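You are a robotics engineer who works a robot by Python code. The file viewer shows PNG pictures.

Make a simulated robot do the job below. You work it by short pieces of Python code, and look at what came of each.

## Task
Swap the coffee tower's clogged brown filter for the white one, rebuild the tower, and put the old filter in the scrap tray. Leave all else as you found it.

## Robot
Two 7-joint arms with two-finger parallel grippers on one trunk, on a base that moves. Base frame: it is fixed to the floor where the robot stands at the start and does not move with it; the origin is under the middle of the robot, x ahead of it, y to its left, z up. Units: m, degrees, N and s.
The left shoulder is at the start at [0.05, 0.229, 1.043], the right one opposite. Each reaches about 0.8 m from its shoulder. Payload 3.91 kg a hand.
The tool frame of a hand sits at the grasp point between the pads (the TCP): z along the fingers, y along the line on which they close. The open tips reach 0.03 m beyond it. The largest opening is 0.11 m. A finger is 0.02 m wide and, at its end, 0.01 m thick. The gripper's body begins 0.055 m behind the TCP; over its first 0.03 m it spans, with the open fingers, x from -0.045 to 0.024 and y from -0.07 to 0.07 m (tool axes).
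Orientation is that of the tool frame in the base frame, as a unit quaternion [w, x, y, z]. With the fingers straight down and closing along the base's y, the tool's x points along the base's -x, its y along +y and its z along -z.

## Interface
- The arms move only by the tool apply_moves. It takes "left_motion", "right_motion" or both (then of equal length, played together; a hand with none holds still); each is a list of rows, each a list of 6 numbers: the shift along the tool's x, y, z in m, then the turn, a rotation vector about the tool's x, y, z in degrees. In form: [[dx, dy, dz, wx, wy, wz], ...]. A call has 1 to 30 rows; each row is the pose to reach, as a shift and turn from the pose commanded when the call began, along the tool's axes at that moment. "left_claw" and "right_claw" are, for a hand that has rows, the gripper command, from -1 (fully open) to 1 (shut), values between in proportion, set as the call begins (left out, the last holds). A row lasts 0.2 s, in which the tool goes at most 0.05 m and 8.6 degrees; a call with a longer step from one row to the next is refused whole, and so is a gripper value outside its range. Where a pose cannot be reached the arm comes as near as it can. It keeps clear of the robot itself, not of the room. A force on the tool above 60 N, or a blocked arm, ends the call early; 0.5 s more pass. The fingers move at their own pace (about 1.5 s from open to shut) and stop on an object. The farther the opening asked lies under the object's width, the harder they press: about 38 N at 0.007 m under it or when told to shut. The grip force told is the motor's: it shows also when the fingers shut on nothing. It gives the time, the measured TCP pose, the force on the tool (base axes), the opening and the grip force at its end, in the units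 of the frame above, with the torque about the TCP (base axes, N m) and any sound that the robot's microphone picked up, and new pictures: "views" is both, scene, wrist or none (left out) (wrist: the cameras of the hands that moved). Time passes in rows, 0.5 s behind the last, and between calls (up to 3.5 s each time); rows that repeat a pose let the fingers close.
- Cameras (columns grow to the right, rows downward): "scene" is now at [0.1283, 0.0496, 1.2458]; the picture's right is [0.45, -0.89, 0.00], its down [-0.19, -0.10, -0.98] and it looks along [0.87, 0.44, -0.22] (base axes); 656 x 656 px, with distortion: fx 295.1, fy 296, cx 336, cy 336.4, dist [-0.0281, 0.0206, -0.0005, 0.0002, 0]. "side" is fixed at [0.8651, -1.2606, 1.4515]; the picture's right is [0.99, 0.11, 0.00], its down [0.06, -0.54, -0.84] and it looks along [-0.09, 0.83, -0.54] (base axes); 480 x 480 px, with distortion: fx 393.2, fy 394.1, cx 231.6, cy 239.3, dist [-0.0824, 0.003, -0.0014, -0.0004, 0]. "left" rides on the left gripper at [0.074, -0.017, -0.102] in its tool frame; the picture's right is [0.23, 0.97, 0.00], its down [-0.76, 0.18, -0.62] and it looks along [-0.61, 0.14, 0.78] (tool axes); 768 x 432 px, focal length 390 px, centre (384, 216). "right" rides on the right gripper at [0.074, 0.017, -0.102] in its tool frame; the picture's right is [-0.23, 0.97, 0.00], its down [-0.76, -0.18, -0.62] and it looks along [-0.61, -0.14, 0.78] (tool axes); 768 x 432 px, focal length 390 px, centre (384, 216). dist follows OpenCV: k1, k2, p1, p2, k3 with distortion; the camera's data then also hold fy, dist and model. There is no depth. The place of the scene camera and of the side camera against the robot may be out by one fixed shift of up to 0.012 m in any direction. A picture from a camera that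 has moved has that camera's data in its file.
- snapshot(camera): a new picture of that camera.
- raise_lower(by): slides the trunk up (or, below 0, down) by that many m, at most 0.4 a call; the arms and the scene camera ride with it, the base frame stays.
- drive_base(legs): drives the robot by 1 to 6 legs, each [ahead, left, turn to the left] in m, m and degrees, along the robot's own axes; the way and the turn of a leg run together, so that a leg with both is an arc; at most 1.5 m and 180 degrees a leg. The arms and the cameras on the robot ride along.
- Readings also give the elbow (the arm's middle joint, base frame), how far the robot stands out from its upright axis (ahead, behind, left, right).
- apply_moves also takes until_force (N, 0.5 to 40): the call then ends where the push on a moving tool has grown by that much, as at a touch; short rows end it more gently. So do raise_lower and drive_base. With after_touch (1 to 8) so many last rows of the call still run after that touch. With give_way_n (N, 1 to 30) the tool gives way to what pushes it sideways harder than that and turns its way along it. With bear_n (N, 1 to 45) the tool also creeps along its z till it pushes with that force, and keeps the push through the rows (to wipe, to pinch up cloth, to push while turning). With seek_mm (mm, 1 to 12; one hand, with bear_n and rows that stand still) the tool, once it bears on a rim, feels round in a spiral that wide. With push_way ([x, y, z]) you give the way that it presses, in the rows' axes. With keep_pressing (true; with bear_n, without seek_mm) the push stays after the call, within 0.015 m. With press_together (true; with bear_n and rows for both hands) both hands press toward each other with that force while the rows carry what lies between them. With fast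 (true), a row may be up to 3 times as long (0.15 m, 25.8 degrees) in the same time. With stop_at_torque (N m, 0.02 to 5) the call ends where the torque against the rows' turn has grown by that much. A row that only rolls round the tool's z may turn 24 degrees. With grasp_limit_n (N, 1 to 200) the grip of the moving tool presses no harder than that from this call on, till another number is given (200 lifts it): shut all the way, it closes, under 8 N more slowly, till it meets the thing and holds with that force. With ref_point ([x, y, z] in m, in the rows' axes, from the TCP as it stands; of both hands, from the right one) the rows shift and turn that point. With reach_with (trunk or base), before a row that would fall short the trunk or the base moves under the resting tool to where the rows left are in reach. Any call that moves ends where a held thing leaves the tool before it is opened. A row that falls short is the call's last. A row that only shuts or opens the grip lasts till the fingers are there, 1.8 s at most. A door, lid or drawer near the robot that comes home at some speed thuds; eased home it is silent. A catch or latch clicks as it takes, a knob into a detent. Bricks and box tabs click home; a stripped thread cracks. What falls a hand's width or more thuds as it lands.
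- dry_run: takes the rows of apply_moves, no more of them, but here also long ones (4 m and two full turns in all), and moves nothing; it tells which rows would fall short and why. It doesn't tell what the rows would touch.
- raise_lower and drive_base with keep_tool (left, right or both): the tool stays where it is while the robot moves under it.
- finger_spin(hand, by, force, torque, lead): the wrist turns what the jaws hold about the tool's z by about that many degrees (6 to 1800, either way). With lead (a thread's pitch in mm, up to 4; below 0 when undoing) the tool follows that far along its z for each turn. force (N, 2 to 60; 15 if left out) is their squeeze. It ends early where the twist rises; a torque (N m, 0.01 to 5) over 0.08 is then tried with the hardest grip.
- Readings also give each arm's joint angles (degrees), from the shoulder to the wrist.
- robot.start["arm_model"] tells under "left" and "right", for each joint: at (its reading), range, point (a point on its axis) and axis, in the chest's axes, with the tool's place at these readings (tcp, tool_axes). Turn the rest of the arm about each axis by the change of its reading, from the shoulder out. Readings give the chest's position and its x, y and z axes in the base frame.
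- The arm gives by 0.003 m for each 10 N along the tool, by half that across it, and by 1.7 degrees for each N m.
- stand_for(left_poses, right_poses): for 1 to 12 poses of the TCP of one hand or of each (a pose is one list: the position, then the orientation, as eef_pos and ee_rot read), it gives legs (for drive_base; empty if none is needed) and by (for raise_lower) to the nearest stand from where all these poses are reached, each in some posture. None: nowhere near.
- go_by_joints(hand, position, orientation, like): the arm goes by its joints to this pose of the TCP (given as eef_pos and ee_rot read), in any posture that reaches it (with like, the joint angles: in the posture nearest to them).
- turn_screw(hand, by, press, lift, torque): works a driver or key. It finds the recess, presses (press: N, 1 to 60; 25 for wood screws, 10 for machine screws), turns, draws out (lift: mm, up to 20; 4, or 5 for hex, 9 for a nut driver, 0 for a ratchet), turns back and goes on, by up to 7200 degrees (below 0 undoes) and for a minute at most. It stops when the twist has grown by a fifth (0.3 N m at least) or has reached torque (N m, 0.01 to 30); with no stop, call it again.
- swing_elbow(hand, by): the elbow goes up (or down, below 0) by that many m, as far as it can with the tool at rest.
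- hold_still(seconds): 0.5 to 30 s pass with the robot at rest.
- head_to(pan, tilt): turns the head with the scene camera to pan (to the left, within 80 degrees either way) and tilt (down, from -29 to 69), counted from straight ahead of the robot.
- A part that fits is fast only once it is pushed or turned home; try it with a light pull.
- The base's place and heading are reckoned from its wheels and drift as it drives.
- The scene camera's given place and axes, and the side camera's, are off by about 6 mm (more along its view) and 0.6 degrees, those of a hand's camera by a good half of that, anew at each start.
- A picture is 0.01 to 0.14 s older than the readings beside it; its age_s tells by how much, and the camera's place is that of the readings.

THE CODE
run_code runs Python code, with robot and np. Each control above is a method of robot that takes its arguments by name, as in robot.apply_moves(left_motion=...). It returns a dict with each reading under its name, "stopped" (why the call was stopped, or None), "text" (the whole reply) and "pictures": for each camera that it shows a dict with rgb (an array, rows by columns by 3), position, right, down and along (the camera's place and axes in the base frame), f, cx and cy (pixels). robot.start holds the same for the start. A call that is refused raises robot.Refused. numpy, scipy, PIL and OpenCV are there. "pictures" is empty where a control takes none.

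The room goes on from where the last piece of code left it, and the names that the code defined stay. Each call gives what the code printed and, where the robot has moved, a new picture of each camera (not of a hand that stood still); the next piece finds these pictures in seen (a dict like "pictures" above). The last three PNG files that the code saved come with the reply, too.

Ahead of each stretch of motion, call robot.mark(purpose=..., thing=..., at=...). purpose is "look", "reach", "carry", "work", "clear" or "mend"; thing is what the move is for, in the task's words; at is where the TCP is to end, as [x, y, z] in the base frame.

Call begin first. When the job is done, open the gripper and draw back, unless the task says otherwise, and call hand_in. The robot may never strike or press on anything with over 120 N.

Request:
begin()

```text
The code runs in /workdir/runs/start0.
time: 0.0
left_eef_pos: [0.3397, 0.2407, 1.2479]
left_ee_rot: [0.001, 0.0, 1.0, 0.0]
left_ft_force: [0.1, 0.8, 0.1]
left_torque: [0.01, -0.04, 0.0]
left_gripper_width: 0.1101
left_grip_force: 0.0
left_joint angles: [-12.9, 145.4, 51.6, 81.1, -34.8, 114.6, -142.8]
left_elbow: [0.1231, 0.3921, 1.2976]
right_eef_pos: [0.3455, -0.0668, 1.1642]
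right_ee_rot: [0.0, 0.002, 1.0, 0.0]
right_ft_force: [1.0, -0.2, -0.3]
right_torque: [-0.02, -0.03, -0.01]
right_gripper_width: 0.11
right_grip_force: 0.1
right_joint angles: [124.9, 22.0, -74.4, 90.1, -54.1, 115.2, -98.9]
right_elbow: [0.2902, -0.3264, 1.2164]
trunk travel left (down, up): [-0.263, 0.24]
robot x, y, heading: [-0.0026, 0.0002, -0.1]
stands out: [0.391, 0.295, 0.467, 0.393]
chest position: [0.0001, 0.0006, 1.0436]
chest axes: [[1.0, 0.0, 0.0], [0.0, 1.0, 0.0], [0.0, 0.0, 1.0]]
head pan, tilt: [26.6, 12.5]
at 0 s; pictures: scene, right, left, side
```

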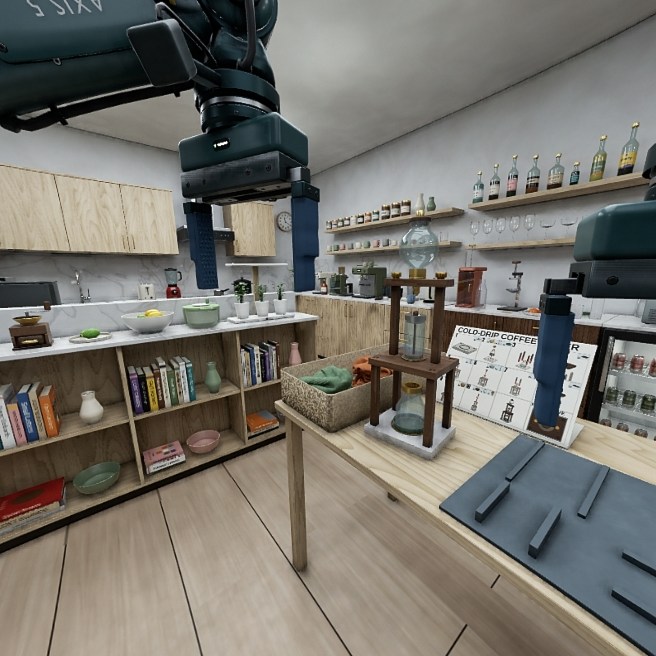

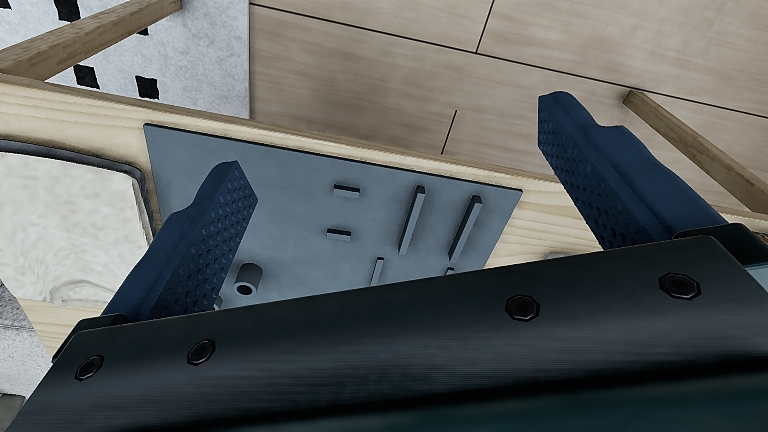

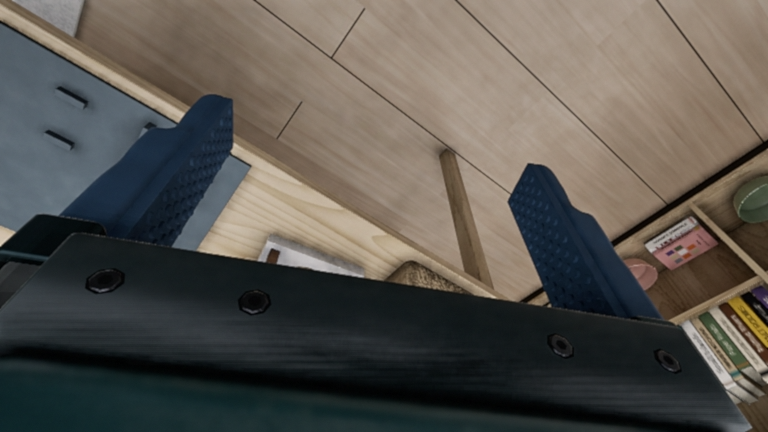

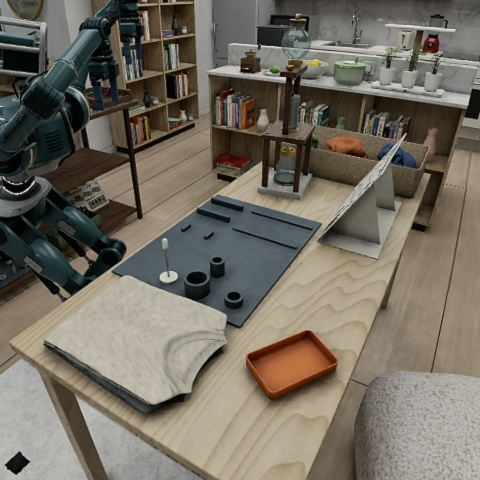

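```python
from PIL import Image
import cv2, os
print(os.getcwd())
print(robot.start.keys())
P=robot.start['pictures']
for k,v in P.items():
    print(k,{a:(b if a!='rgb' else b.shape) for a,b in v.items()})
def crop(p,box,s,name):
    im=Image.fromarray(p['rgb'] if isinstance(p,dict) else p).crop(box)
    im=im.resize((int(im.width*s),int(im.height*s)),Image.LANCZOS); im.save(name)
crop(P['scene'],(350,190,610,470),4,'a.png')
crop(P['side'],(230,0,440,270),4,'b.png')
crop(P['side'],(100,180,350,410),4,'c.png')
print(robot.start['arm_model'])
```

```text
/workdir/runs/start0
dict_keys(['stopped', 'text', 'time', 'left_eef_pos', 'left_ee_rot', 'left_ft_force', 'left_torque', 'left_gripper_width', 'left_grip_force', 'left_joint angles', 'left_elbow', 'right_eef_pos', 'right_ee_rot', 'right_ft_force', 'right_torque', 'right_gripper_width', 'right_grip_force', 'right_joint angles', 'right_elbow', 'trunk travel left (down, up)', 'robot x, y, heading', 'stands out', 'chest position', 'chest axes', 'head pan, tilt', 'pictures', 'arm_model'])
scene {'position': array([0.1283, 0.0496, 1.2458]), 'right': array([ 0.4485, -0.8938,  0.    ]), 'down': array([-0.1929, -0.0968, -0.9764]), 'along': array([ 0.8727,  0.4379, -0.2159]), 'f': 295.1, 'cx': 336.0, 'cy': 336.4, 'fy': 296.0, 'dist': array([-0.0281,  0.0206, -0.0005,  0.0002,  0.    ]), 'model': 'radial', 'age_s': 0.083, 'rgb': (656, 656, 3)}
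right {'position': array([ 0.2725, -0.0482,  1.2672]), 'right': array([2.280e-01, 9.737e-01, 1.000e-04]), 'down': array([ 0.7616, -0.1784,  0.623 ]), 'along': array([ 0.6066, -0.142 , -0.7822]), 'f': 390.2, 'cx': 384.0, 'cy': 216.0, 'age_s': 0.109, 'rgb': (432, 768, 3)}
left {'position': array([0.2661, 0.2217, 1.3504]), 'right': array([-0.227 ,  0.9739, -0.0021]), 'down': array([0.7615, 0.1788, 0.6229]), 'along': array([ 0.6071,  0.1398, -0.7822]), 'f': 390.2, 'cx': 384.0, 'cy': 216.0, 'age_s': 0.113, 'rgb': (432, 768, 3)}
side {'position': array([ 0.8651, -1.2606,  1.4515]), 'right': array([0.9943, 0.1066, 0.    ]), 'down': array([ 0.058 , -0.5414, -0.8388]), 'along': array([-0.0894,  0.834 , -0.5445]), 'f': 393.2, 'cx': 231.6, 'cy': 239.3, 'fy': 394.1, 'dist': array([-0.0824,  0.003 , -0.0014, -0.0004,  0.    ]), 'model': 'radial', 'age_s': 0.094, 'rgb': (480, 480, 3)}
{'left': {'at': [-12.9, 145.35, 51.63, 81.08, -34.76, 114.57, -142.8], 'range': [[-66.0, 170.0], [-23.0, 147.0], [-147.0, 147.0], [2.0, 144.0], [-164.0, 164.0], [-115.0, 115.0], [-172.0, 172.0]], 'point': [[0.05, 0.1646, 0.0], [0.05, 0.229, 0.0], [0.0671, 0.2819, 0.0746], [0.121, 0.3923, 0.2545], [0.192, 0.3529, 0.3094], [0.3398, 0.2408, 0.3944], [0.3398, 0.2408, 0.3394]], 'axis': [[0.0, -1.0, 0.0], [0.9748, 0.0, -0.2233], [-0.1837, -0.5685, -0.8019], [0.6855, 0.5106, -0.519], [-0.7245, 0.5491, -0.4166], [0.6043, 0.7967, -0.0009], [-0.0002, 0.0013, 1.0]], 'slides': [False, False, False, False, False, False, False], 'tcp': [0.3399, 0.2406, 0.2044], 'tool_axes': [[-1.0, -0.0003, -0.0002], [-0.0003, 1.0, -0.0013], [0.0002, -0.0013, -1.0]]}, 'right': {'at': [124.85, 21.98, -74.39, 90.1, -54.09, 115.16, -98.89], 'range': [[-66.0, 170.0], [-23.0, 147.0], [-147.0, 147.0], [2.0, 144.0], [-164.0, 164.0], [-115.0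, 115.0], [-172.0, 172.0]], 'point': [[0.05, -0.1646, 0.0], [0.05, -0.229, 0.0], [0.1208, -0.2638, 0.0493], [0.2887, -0.3272, 0.1728], [0.3175, -0.2488, 0.2243], [0.3462, -0.0665, 0.3112], [0.3462, -0.0665, 0.2562]], 'axis': [[0.0, -1.0, 0.0], [0.5714, 0.0, -0.8206], [0.761, -0.3743, 0.5299], [-0.633, -0.2495, 0.7328], [0.1408, 0.8938, 0.4259], [-0.9878, 0.1555, 0.0001], [0.0, 0.0008, -1.0]], 'slides': [False, False, False, False, False, False, False], 'tcp': [0.3462, -0.0664, 0.1212], 'tool_axes': [[-1.0, 0.001, 0.0], [0.001, 1.0, 0.0008], [0.0, 0.0008, -1.0]]}}
at 0 s; pictures: a.png, b.png, c.png
```

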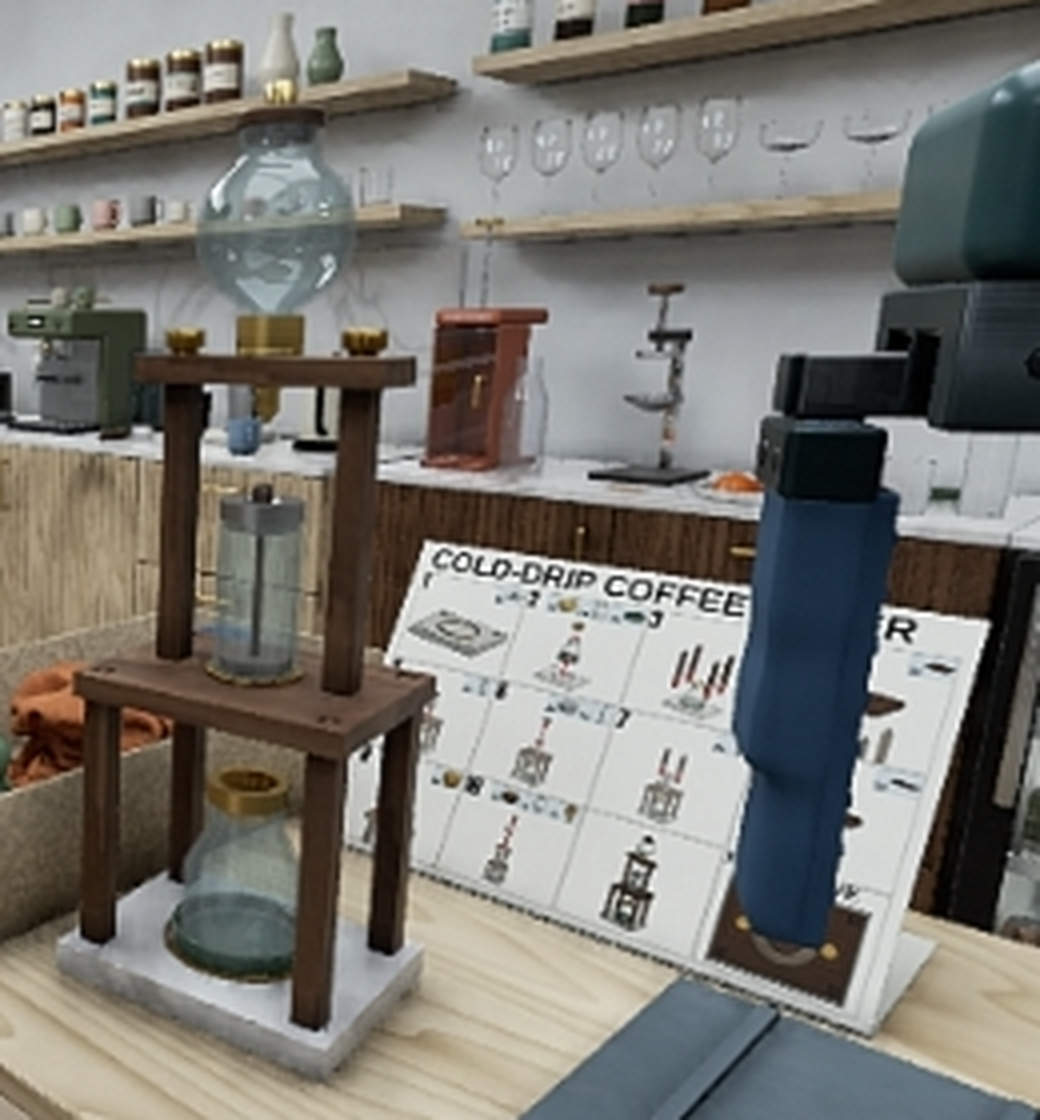

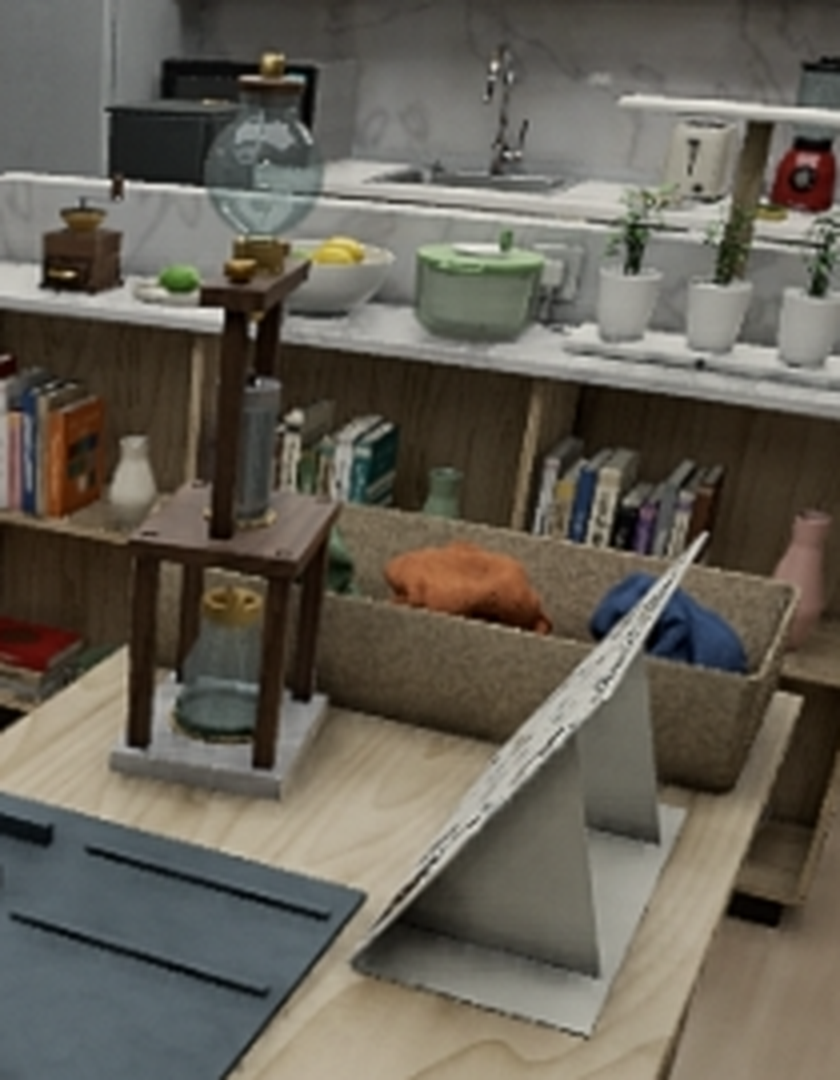

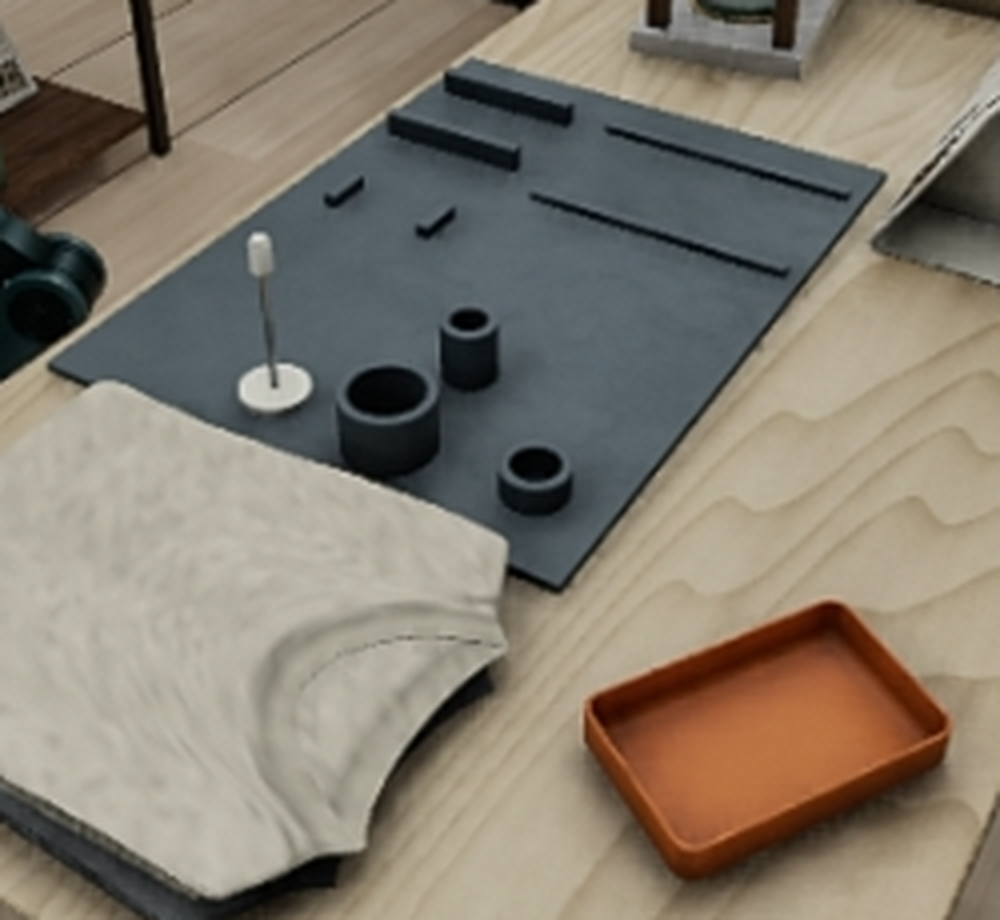

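```python
from scipy.spatial.transform import Rotation as Rot
from scipy.optimize import least_squares
np.set_printoptions(precision=4,suppress=True,linewidth=160)
def K(p): return np.array([[p['f'],0,p['cx']],[0,p.get('fy',p['f']),p['cy']],[0,0,1.]])
def D(p): return np.array(p.get('dist',np.zeros(5)),float)
def Rc(p):
    M=np.array([p['right'],p['down'],p['along']],float); u,s,vt=np.linalg.svd(M); return u@vt
def ray(p,u,v):
    xy=cv2.undistortPointsIter(np.array([[[u,v]]],float),K(p),D(p),None,None,(3,50,1e-9))[0,0]
    d=Rc(p).T@np.array([xy[0],xy[1],1]); return np.array(p['position'],float),d/np.linalg.norm(d)
def proj(p,X):
    X=np.atleast_2d(np.array(X,float)); c=(X-p['position'])@Rc(p).T
    return cv2.projectPoints(c,np.zeros(3),np.zeros(3),K(p),D(p))[0][:,0,:]
def tri(*obs):
    A=np.zeros((3,3));b=np.zeros(3);rs=[]
    for p,u,v in obs:
        o,d=ray(p,u,v);M=np.eye(3)-np.outer(d,d);A+=M;b+=M@o;rs.append((o,M))
    X=np.linalg.solve(A,b);return X,[round(float(np.linalg.norm(M@(X-o))),4) for o,M in rs]
def onz(p,u,v,z):
    o,d=ray(p,u,v);return o+d*(z-o[2])/d[2]
def avg(cam,n=8):
    ps=[]
    for i in range(n):
        r=robot.snapshot(camera=cam)
        ps.append(r['pictures'][cam] if 'pictures' in r else r)
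    p=dict(ps[-1]);p['rgb']=np.mean([q['rgb'].astype(float) for q in ps],0).round().astype(np.uint8);return p
S0=P['scene'];D0=P['side']
def sa(x,y):return (S0,350+x/4-.5+0.125,190+y/4-.5+.125)
def sb(x,y):return (D0,230+x/4-.375,y/4-.375)
print('lid knob',tri(sa(280,90),sb(273,66)))
print('globe ctr',tri(sa(276,230),sb(265,180)))
print('near nut',tri(sa(364,338),sb(240,268)))
print('base near corner top',tri(sa(330,1048),sb(111,752)))
print('base near corner bot',tri(sa(330,1078),sb(111,771)))
print('base far-right corner top',tri(sa(423,950),sb(281,775)))
print('deck near corner top',tri(sa(345,737),sb(131,540)))
print('deck right corner top',tri(sa(435,677),sb(296,560)))
print('carafe top',tri(sa(248,780),sb(233,598)))
print('mat corner',tri(sa(686,977),sb(365,891)))
r=robot.snapshot(camera='scene');print(r.keys())
```

```text
lid knob (array([0.9267, 0.2146, 1.3856]), [0.0049, 0.0049])
globe ctr (array([0.9267, 0.2119, 1.2994]), [0.0066, 0.0066])
near nut (array([0.9091, 0.151 , 1.2346]), [0.0042, 0.0042])
base near corner top (array([0.8204, 0.1255, 0.7988]), [0.0076, 0.0076])
base near corner bot (array([0.821 , 0.1243, 0.7784]), [0.0069, 0.0069])
base far-right corner top (array([0.98  , 0.0861, 0.7992]), [0.0041, 0.0041])
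deck near corner top (array([0.8288, 0.1339, 1.0032]), [0.0045, 0.0045])
deck right corner top (array([0.9749, 0.0953, 1.0049]), [0.0057, 0.0057])
carafe top (array([0.9276, 0.2091, 0.9265]), [0.0055, 0.0055])
mat corner (array([ 1.0474, -0.0885,  0.7833]), [0.0075, 0.0075])
dict_keys(['stopped', 'text', 'taken', 'pictures'])
at 0 s; pictures: none, as the robot has not moved
```

```python
S1=avg('scene',10);D1=avg('side',10)
crop(S1,(430,310,610,460),6,'a.png')
def sc(x,y):return (D0,100+x/4-.375,180+y/4-.375)
zt=0.78
for n,q in dict(matA=(50,367),matB=(560,588),matC=(885,175),matD=(472,60),filt=(275,390),cupBig=(388,450),cupTall=(470,372),cupLow=(535,495),trayA=(586,735),trayB=(685,880),trayC=(948,760),
   bar1a=(446,95),bar1b=(573,123),bar2a=(390,135),bar2b=(518,170),s1a=(328,206),s1b=(362,188),s2a=(420,237),s2b=(455,218),l1a=(607,133),l1b=(848,198),l2a=(531,198),l2b=(787,275)).items():
    print(n,onz(*sc(*q),zt+.003))
for n,q in dict(t1=(10,343),t2=(431,174),t3=(305,479),t4=(262,162)).items(): print(n,onz(D0,*q,zt))
for n,q in dict(t1=(275,403),t2=(655,650),t3=(655,440),cardL=(520,434),cardR=(568,449)).items(): print(n,onz(S0,*q,zt))
# top-down ortho view from side camera
def ortho(p,z,x0,x1,y0,y1,res,name=None):
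    xs=np.arange(x1,x0,-res);ys=np.arange(y1,y0,-res)
    X,Y=np.meshgrid(xs,ys,indexing='ij');pts=np.c_[X.ravel(),Y.ravel(),np.full(X.size,z)]
    uv=proj(p,pts).reshape(X.shape+(2,)).astype(np.float32)
    im=cv2.remap(p['rgb'],uv[...,0],uv[...,1],cv2.INTER_CUBIC)
    if name:Image.fromarray(im).save(name)
    return im
ortho(D1,zt,0.2,1.6,-1.0,0.7,0.0016,'b.png')
crop(D1,(0,0,480,480),2.4,'c.png')
```

```text
matA [ 0.4409 -0.4358  0.783 ]
matB [ 0.8138 -0.6064  0.783 ]
matC [ 1.0419 -0.1079  0.783 ]
matD [0.6697 0.0659 0.783 ]
filt [ 0.604  -0.4431  0.783 ]
cupBig [ 0.6919 -0.496   0.783 ]
cupTall [ 0.7335 -0.4088  0.783 ]
cupLow [ 0.7911 -0.5284  0.783 ]
trayA [ 0.8372 -0.7119  0.783 ]
trayB [ 0.8918 -0.7951  0.783 ]
trayC [ 1.027  -0.7101  0.783 ]
bar1a [ 0.6558 -0.0067  0.783 ]
bar1b [ 0.7749 -0.0468  0.783 ]
bar2a [ 0.6185 -0.0852  0.783 ]
bar2b [ 0.7359 -0.1328  0.783 ]
s1a [ 0.5897 -0.2058  0.783 ]
s1b [ 0.6116 -0.1753  0.783 ]
s2a [ 0.6712 -0.2432  0.783 ]
s2b [ 0.6944 -0.2128  0.783 ]
l1a [ 0.8059 -0.0616  0.783 ]
l1b [ 1.0086 -0.1485  0.783 ]
l2a [ 0.7514 -0.1761  0.783 ]
l2b [ 0.9554 -0.2659  0.783 ]
t1 [ 0.2978 -0.7188  0.78  ]
t2 [1.5621 0.3766 0.78  ]
t3 [ 0.9527 -0.9406  0.78  ]
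t4 [0.8232 0.4182 0.78  ]
t1 [0.9144 0.6917 0.78  ]
t2 [ 0.5658 -0.1783  0.78  ]
t3 [ 1.2039 -0.4203  0.78  ]
cardL [ 1.0673 -0.0852  0.78  ]
cardR [ 1.0378 -0.1935  0.78  ]
at 0 s; pictures: a.png, b.png, c.png
```

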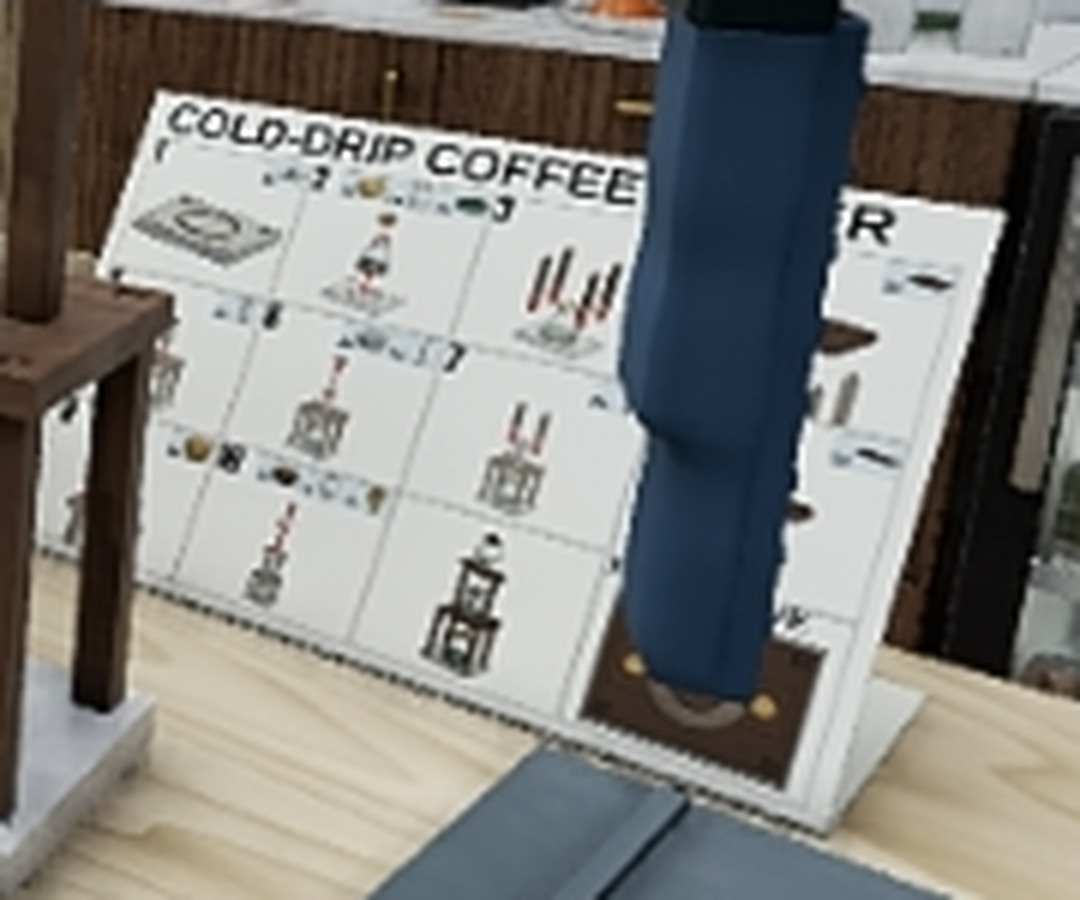

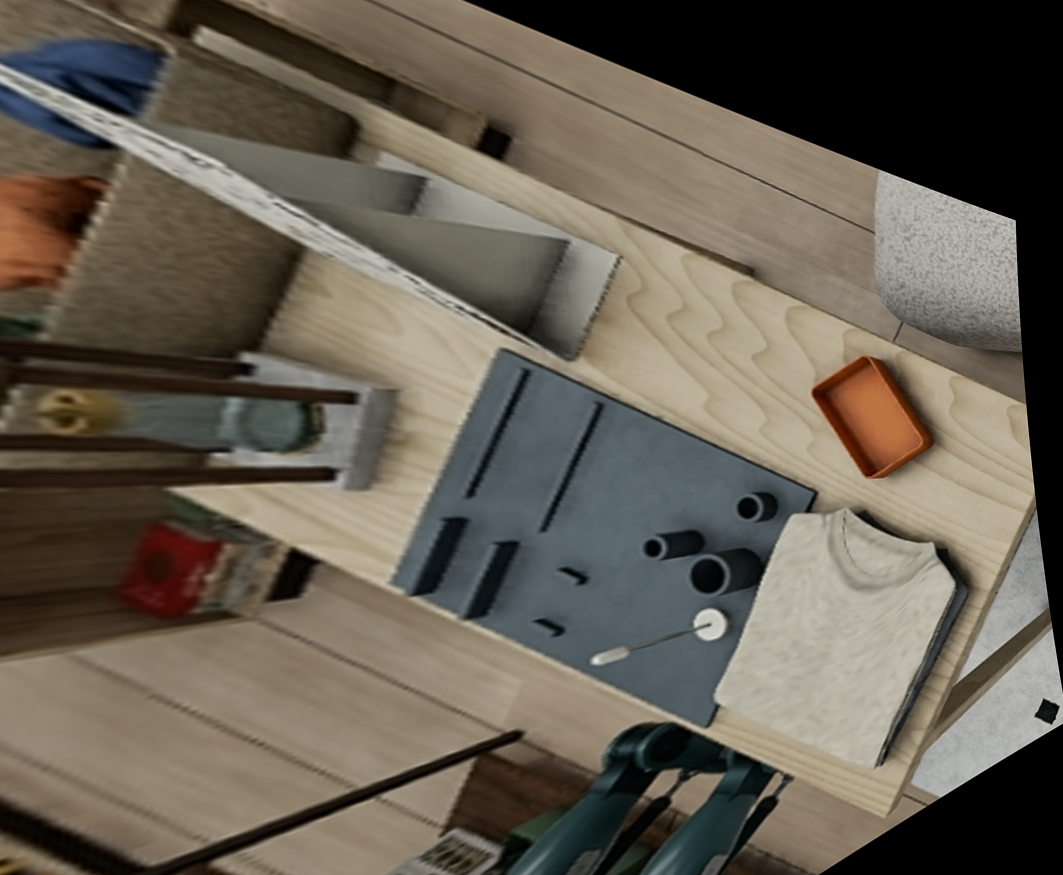

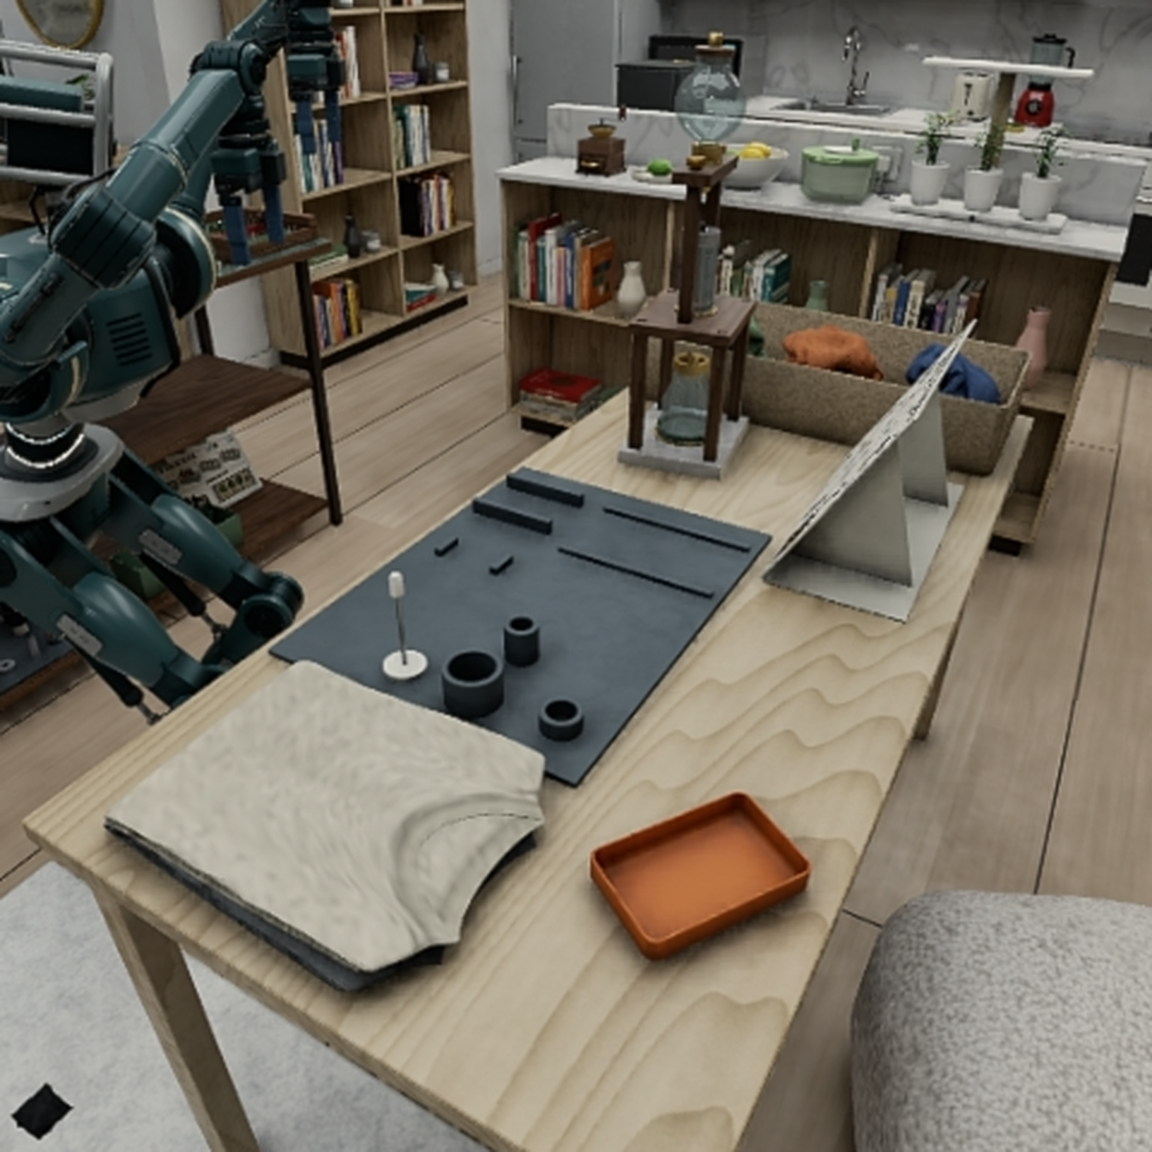

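```python
crop(S1,(375,200,465,300),10,'a.png')
crop(S1,(370,290,460,400),10,'b.png')
crop(D1,(255,5,330,165),7,'c.png')
AM=robot.start['arm_model']
def fk(hand,q,full=False):
    m=AM[hand];T=np.eye(4);pts=[]
    for i in range(7):
        a=np.array(m['axis'][i],float);a/=np.linalg.norm(a);p=np.array(m['point'][i],float)
        pts.append((T@np.r_[p,1])[:3])
        R=Rot.from_rotvec(a*np.radians(q[i]-m['at'][i])).as_matrix();Ti=np.eye(4);Ti[:3,:3]=R;Ti[:3,3]=p-R@p
        T=T@Ti
    p=(T@np.r_[m['tcp'],1])[:3];R=T[:3,:3]@np.array(m['tool_axes']).T
    return (p,R,np.array(pts)) if full else (p,R)
for h in ('left','right'):
    p,R,pts=fk(h,np.zeros(7),True);print(h,p,R,pts,sep='\n')
```

```text
left
[ 0.0501  0.229  -0.8   ]
[[-1.     -0.0001 -0.    ]
 [-0.0001  1.      0.    ]
 [ 0.      0.     -1.    ]]
[[ 0.05    0.1646  0.    ]
 [ 0.05    0.229   0.    ]
 [ 0.05    0.229  -0.093 ]
 [ 0.07    0.2291 -0.31  ]
 [ 0.05    0.229  -0.4059]
 [ 0.05    0.2291 -0.61  ]
 [ 0.05    0.229  -0.665 ]]
right
[ 0.0499 -0.229  -0.8   ]
[[-1.      0.0001 -0.    ]
 [ 0.0001  1.     -0.0001]
 [ 0.     -0.0001 -1.    ]]
[[ 0.05   -0.1646  0.    ]
 [ 0.05   -0.229   0.    ]
 [ 0.05   -0.229  -0.093 ]
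 [ 0.0699 -0.229  -0.31  ]
 [ 0.0499 -0.229  -0.406 ]
 [ 0.0499 -0.229  -0.61  ]
 [ 0.0499 -0.229  -0.665 ]]
at 0 s; pictures: a.png, b.png, c.png
```

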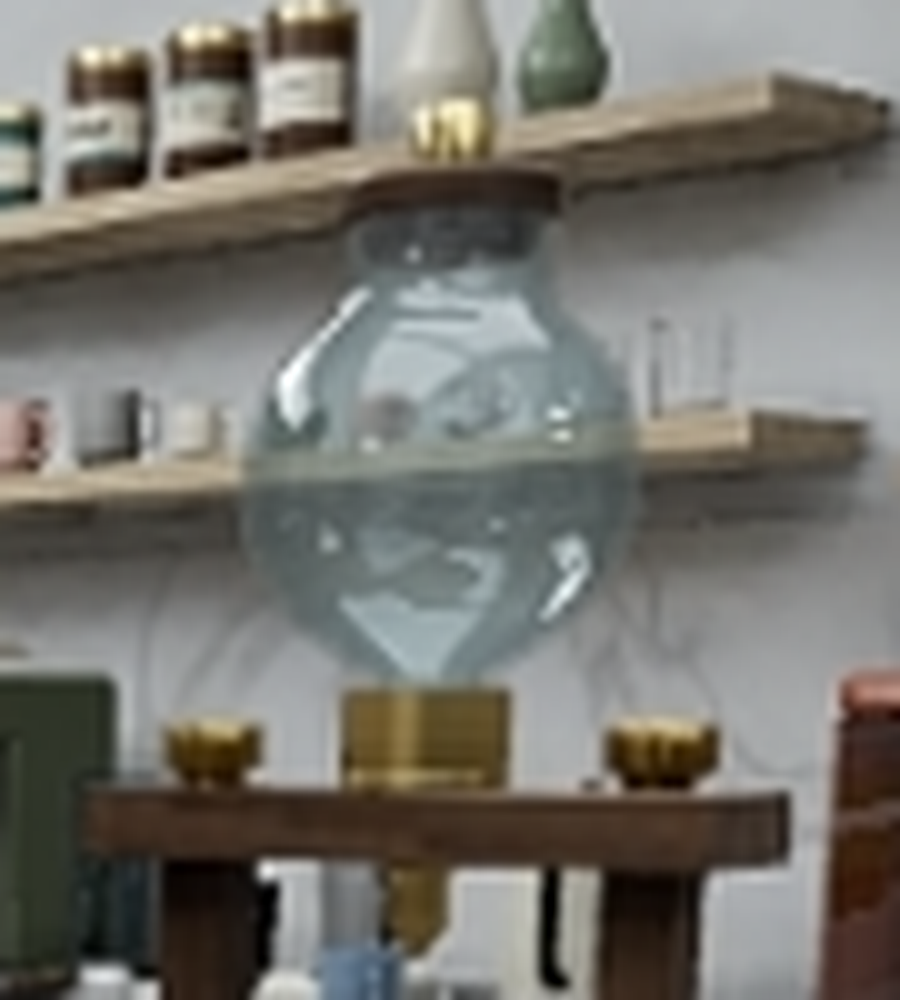

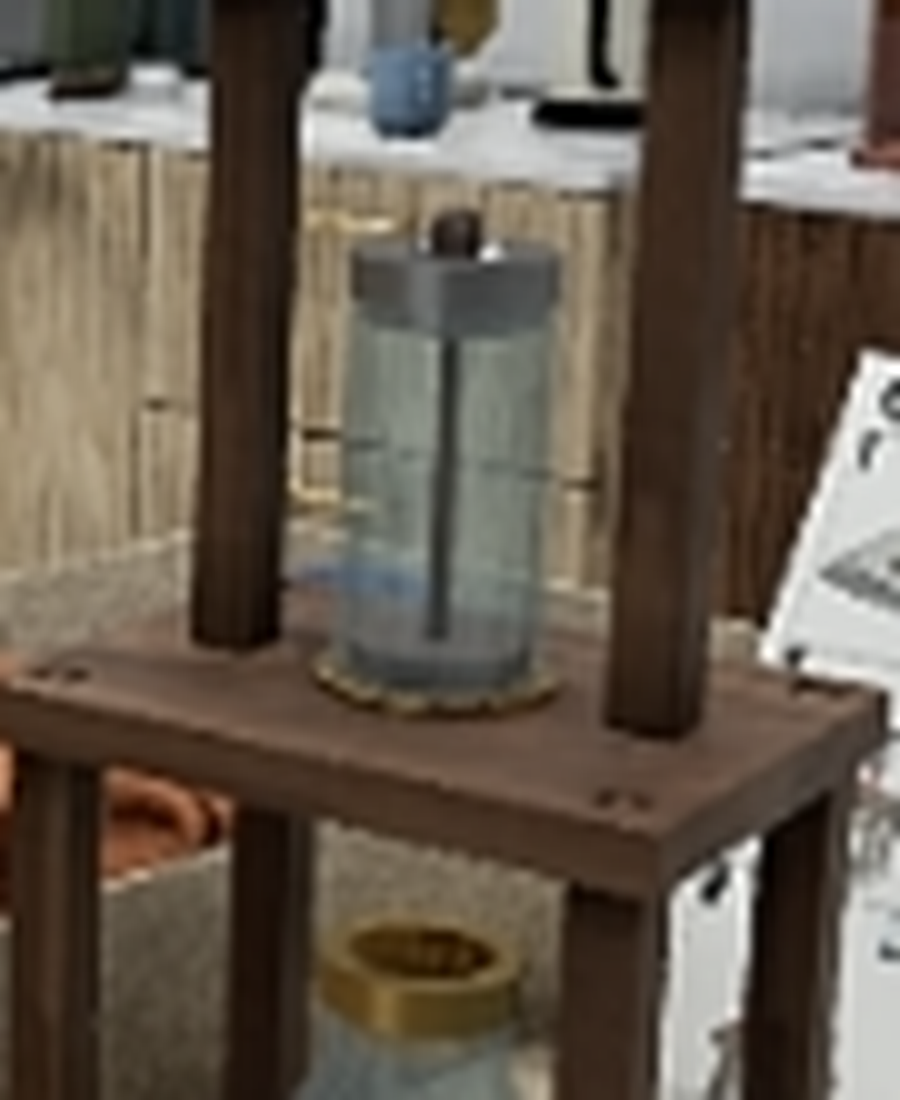

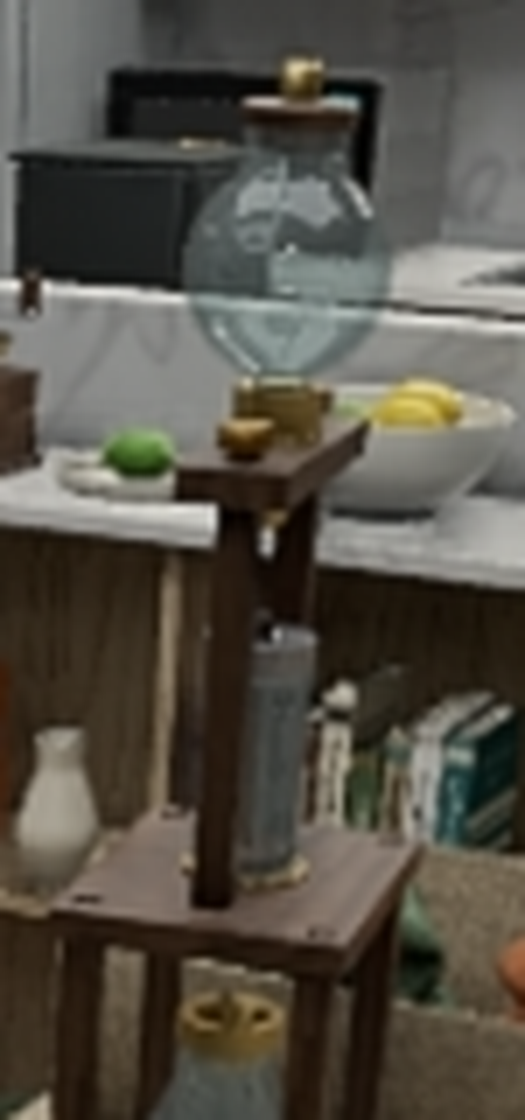

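```python
def ony(p,u,v,y):
    o,d=ray(p,u,v);return o+d*(y-o[1])/d[1]
for y in (0.15,0.1,0,-0.1): print(y,ony(D0,125,250,y),ony(D0,48,190,y))
crop(D1,(0,100,160,330),5,'a.png')
TH=np.radians(-23.6);U=np.array([np.cos(TH),np.sin(TH),0]);V=np.array([-np.sin(TH),np.cos(TH),0]);Z=np.array([0,0,1.])
def uv(u,v,z):return u*U+v*V+z*Z
def touv(X):return np.array([X@U,X@V,X[2]])
def quat(R):
    q=Rot.from_matrix(R).as_quat();return [q[3],q[0],q[1],q[2]]
def Rq(q):return Rot.from_quat([q[1],q[2],q[3],q[0]]).as_matrix()
def Rz(a):return Rot.from_euler('z',a,degrees=True).as_matrix()
RD=np.diag([-1.,1,-1])
def pose(p,R):return list(map(float,p))+list(map(float,quat(R)))
print(robot.stand_for(right_poses=[pose(uv(.78,.625,1.24),Rz(-23.6)@RD),pose(uv(.73,-.164,.9),Rz(-23.6)@RD)]))
print(robot.stand_for(left_poses=[pose(uv(.78,.625,1.24),Rz(-23.6)@RD)],right_poses=[pose(uv(.76,.5,1.24),Rz(-23.6)@RD),pose(uv(.73,-.164,.9),Rz(-23.6)@RD)]))
```

```text
0.15 [0.2242 0.15   0.4383] [-0.0785  0.15    0.7268]
0.1 [0.2469 0.1    0.4742] [-0.045   0.1     0.7525]
0 [0.2923 0.     0.5461] [0.0219 0.     0.8038]
-0.1 [ 0.3378 -0.1     0.6179] [ 0.0888 -0.1     0.8552]
{'stopped': None, 'text': 'legs: [[0.375, 0.075, 0.0], [0.0, 0.0, 60.0]]\nby: 0.2', 'legs': [[0.375, 0.075, 0.0], [0.0, 0.0, 60.0]], 'by': 0.2, 'pictures': {}}
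{'stopped': None, 'text': 'legs: [[0.45, 0.225, 0.0], [0.0, 0.0, -15.0]]\nby: 0.2', 'legs': [[0.45, 0.225, 0.0], [0.0, 0.0, -15.0]], 'by': 0.2, 'pictures': {}}
at 0 s; pictures: scene, side, a.png
```

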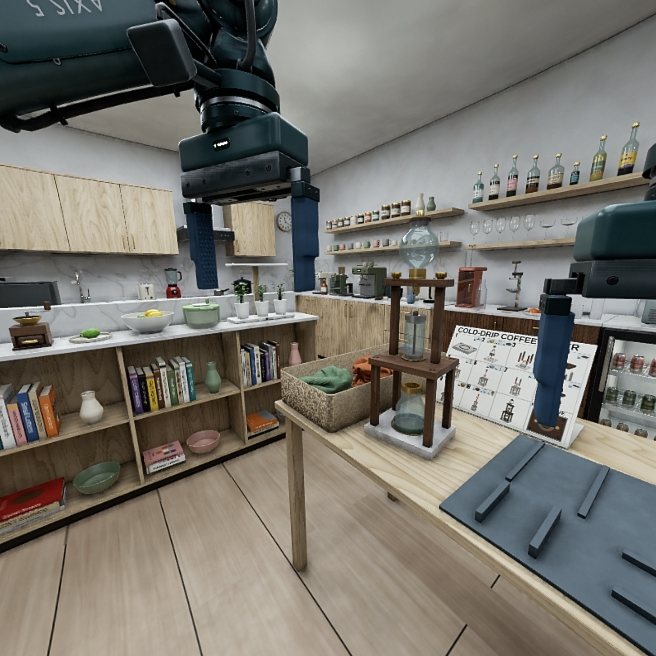

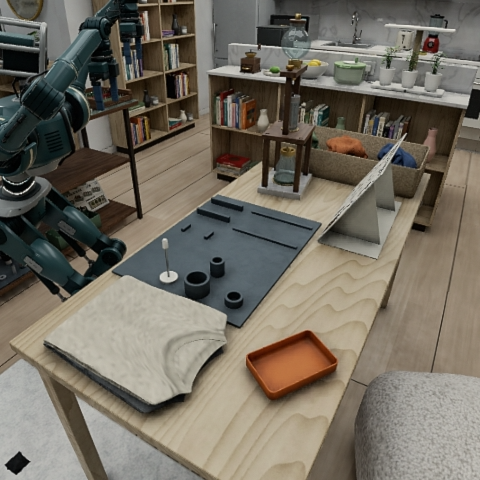

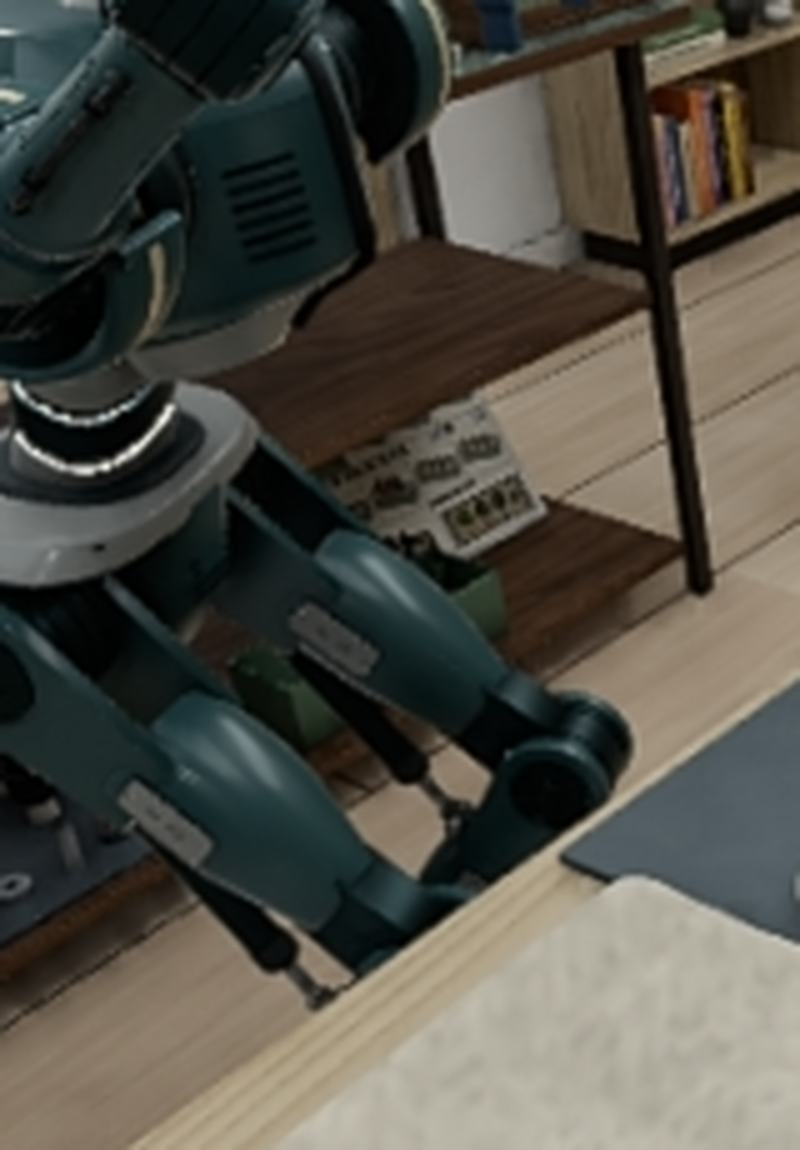

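```python
def ik(hand,p,R,seeds=12,q0=None,rng=np.random.default_rng(0),marg=3):
    rg=np.array(AM[hand]['range'],float);lo=rg[:,0]+marg;hi=rg[:,1]-marg;out=[]
    def f(q):
        pp,RR=fk(hand,q);return np.r_[(pp-p)*10,Rot.from_matrix(RR@R.T).as_rotvec()]
    for i in range(seeds):
        s=np.clip(q0,lo+.1,hi-.1) if (q0 is not None and i==0) else rng.uniform(lo,hi)
        r=least_squares(f,s,bounds=(lo,hi),max_nfev=60)
        if np.linalg.norm(r.fun)<5e-3: out.append(r.x)
    return out
def tochest(p,R,base,h,cz):
    M=Rz(-h);return M@(np.array(p)-np.array([base[0],base[1],cz])),M@R
def Ry(a):return Rot.from_euler('y',a,degrees=True).as_matrix()
def Rx(a):return Rot.from_euler('x',a,degrees=True).as_matrix()
TW=np.array([0.925,0.21,0]);A_=Rz(-14)@[1,0,0];B_=Rz(-14)@[0,1,0]
base=(0.45,0.3245);h=-14
tests=[('right','farknob',TW+.063*B_+1.235*Z,Rz(-14)@RD),('right','farknob up',TW+.063*B_+1.29*Z,Rz(-14)@RD),('right','farknob45',TW+.063*B_+1.27*Z,Rz(31)@RD),('right','filter up',TW+1.28*Z,Rz(-14)@RD),('right','filter',TW+1.13*Z,Rz(-14)@RD),
('right','plank',TW+1.27*Z,Rz(76)@RD),('right','white',np.array([.604,-.443,.9]),Rz(-14)@RD),('right','white-60',np.array([.604,-.443,.9]),Rz(-60)@RD),('right','bars',np.array([.695,-.068,.82]),Rz(66)@RD),
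('left','globe camdown',TW+1.235*Z,Rz(-14)@Ry(-90)@RD),('left','globe camup',TW+1.235*Z,Rz(-14)@Ry(-90)@RD@Rz(180)),('left','neck',TW+1.355*Z,Rz(-50)@Ry(-70)@RD)]
for hand,n,p,R in tests:
    for cz in (1.28,1.2):
        s=ik(hand,*tochest(p,R,base,h,cz),seeds=5);print(n,cz,len(s),np.round(s[0]) if s else '')
```

```text
farknob 1.28 2 [ 133.  -13. -135.   60.  155.  -78.   47.]
farknob 1.2 4 [ 118.   -8.  -91.   47.  -66.  105. -122.]
farknob up 1.28 2 [ 109.   -6.  -80.   52.  101. -108.   62.]
farknob up 1.2 3 [ 123.  -14.  -90.   31.  115. -112.   50.]
farknob45 1.28 1 [ 102.   -7.  -70.   55.  -91.  112. -161.]
farknob45 1.2 0 
filter up 1.28 2 [ 115.    7.  -93.   67.  113. -100.   61.]
filter up 1.2 3 [ 126.    1.  -99.   52.  124. -105.   53.]
filter 1.28 3 [ 130.   -8. -144.   78.  -27.   58. -135.]
filter 1.2 1 [ 137.   -7. -142.   74.  158.  -68.   42.]
plank 1.28 2 [ 110.    7.  -86.   68.  106. -103.  -27.]
plank 1.2 2 [ 127.    2. -103.   55.  -53.  103.  143.]
white 1.28 2 [ 23.  64. -13.  39.  66. -79. -40.]
white 1.2 3 [-63. 105.  19.  51. -53.  62. 142.]
white-60 1.28 3 [ 22.  58.   4.  39.  50. -84.   3.]
white-60 1.2 2 [-63. 122. -19.  51.  -5.  53. 169.]
bars 1.28 2 [  0.  48. -27. 105.  43. -82. -51.]
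bars 1.2 2 [  34.   71.  -65.  117. -118.   73.  146.]
globe camdown 1.28 2 [  14.  -20.  -37.  120.  131.   60. -158.]
globe camdown 1.2 3 [ 38. -14. -41. 121. -39. -82.  25.]
globe camup 1.28 1 [  52.   11.  -66.  120.  -30.  -93. -120.]
globe camup 1.2 1 [ 33. -19. -38. 121. 138.  78.  20.]
neck 1.28 2 [113.  37. -87. 118.  55. -52.  66.]
neck 1.2 2 [ 88.  19. -41. 109.  52. -85.  38.]
at 0 s; pictures: none, as the robot has not moved
```

```python
def leg(cur,tgt):
    x,y,h=cur;d=Rz(-h)[:2,:2]@np.array([tgt[0]-x,tgt[1]-y]);th=np.radians(tgt[2]-h)
    if abs(th)<1e-4:return [float(d[0]),float(d[1]),0.]
    M=np.array([[np.sin(th),-(1-np.cos(th))],[1-np.cos(th),np.sin(th)]])/th
    a=np.linalg.solve(M,d);return [float(a[0]),float(a[1]),float(np.degrees(th))]
ST=dict(robot.start)
def upd(r):
    ST.update({k:v for k,v in r.items() if k!='pictures'});return r
robot.mark(purpose='reach',thing='coffee tower',at=[0.77,0.17,1.36])
r=upd(robot.raise_lower(by=0.2));print(r['stopped'])
r=upd(robot.drive_base(legs=[leg(ST['robot x, y, heading'],(0.45,0.3245,-14))]));print(r['text'])
S2=r['pictures']['scene']
robot.mark(purpose='look',thing='coffee tower',at=[float(x) for x in ST['right_eef_pos']])
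r=upd(robot.head_to(pan=-5,tilt=35));print(r['text'])
```

```text
None
time: 7.1
left_eef_pos: [0.8375, 0.4851, 1.4472]
left_ee_rot: [0.0, 0.117, 0.993, -0.001]
left_ft_force: [0.6, -0.2, -1.2]
left_torque: [-0.01, 0.03, -0.02]
left_gripper_width: 0.1101
left_grip_force: 0.1
left_joint angles: [-13.0, 145.5, 51.8, 80.6, -34.8, 114.9, -142.9]
left_elbow: [0.657, 0.681, 1.4967]
right_eef_pos: [0.7714, 0.1858, 1.3647]
right_ee_rot: [0.0, 0.117, 0.993, 0.0]
right_ft_force: [0.2, 0.3, 1.0]
right_torque: [0.03, 0.01, -0.01]
right_gripper_width: 0.11
right_grip_force: 0.0
right_joint angles: [125.0, 21.8, -74.3, 89.7, -54.0, 115.4, -99.0]
right_elbow: [0.6561, -0.0559, 1.4174]
trunk travel left (down, up): [-0.461, 0.042]
robot x, y, heading: [0.4483, 0.3293, -13.4]
stands out: [0.391, 0.295, 0.466, 0.393]
chest position: [0.4496, 0.3298, 1.2414]
chest axes: [[0.9728, -0.2316, -0.0002], [0.2316, 0.9728, -0.0002], [0.0002, 0.0002, 1.0]]
head pan, tilt: [26.6, 12.5]
time: 8.5
left_eef_pos: [0.8373, 0.4851, 1.4474]
left_ee_rot: [0.0, 0.117, 0.993, -0.001]
left_ft_force: [0.7, -0.3, 0.0]
left_torque: [-0.01, 0.01, -0.02]
left_gripper_width: 0.1101
left_grip_force: 0.0
left_joint angles: [-13.0, 145.5, 51.8, 80.6, -34.8, 114.9, -142.9]
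left_elbow: [0.6614, 0.683, 1.4971]
right_eef_pos: [0.7714, 0.1857, 1.3648]
right_ee_rot: [0.0, 0.118, 0.993, 0.0]
right_ft_force: [0.3, 0.5, -0.3]
right_torque: [0.02, 0.03, 0.02]
right_gripper_width: 0.11
right_grip_force: 0.0
right_joint angles: [125.0, 21.8, -74.3, 89.7, -54.0, 115.4, -99.0]
right_elbow: [0.6561, -0.0559, 1.4174]
trunk travel left (down, up): [-0.461, 0.042]
robot x, y, heading: [0.4485, 0.3294, -13.4]
stands out: [0.391, 0.295, 0.466, 0.393]
chest position: [0.4496, 0.3297, 1.2414]
chest axes: [[0.9728, -0.2316, 0.0], [0.2316, 0.9728, 0.0], [0.0, 0.0, 1.0]]
head pan, tilt: [-4.9, 34.9]
at 8 s; pictures: scene, right, left, side
```

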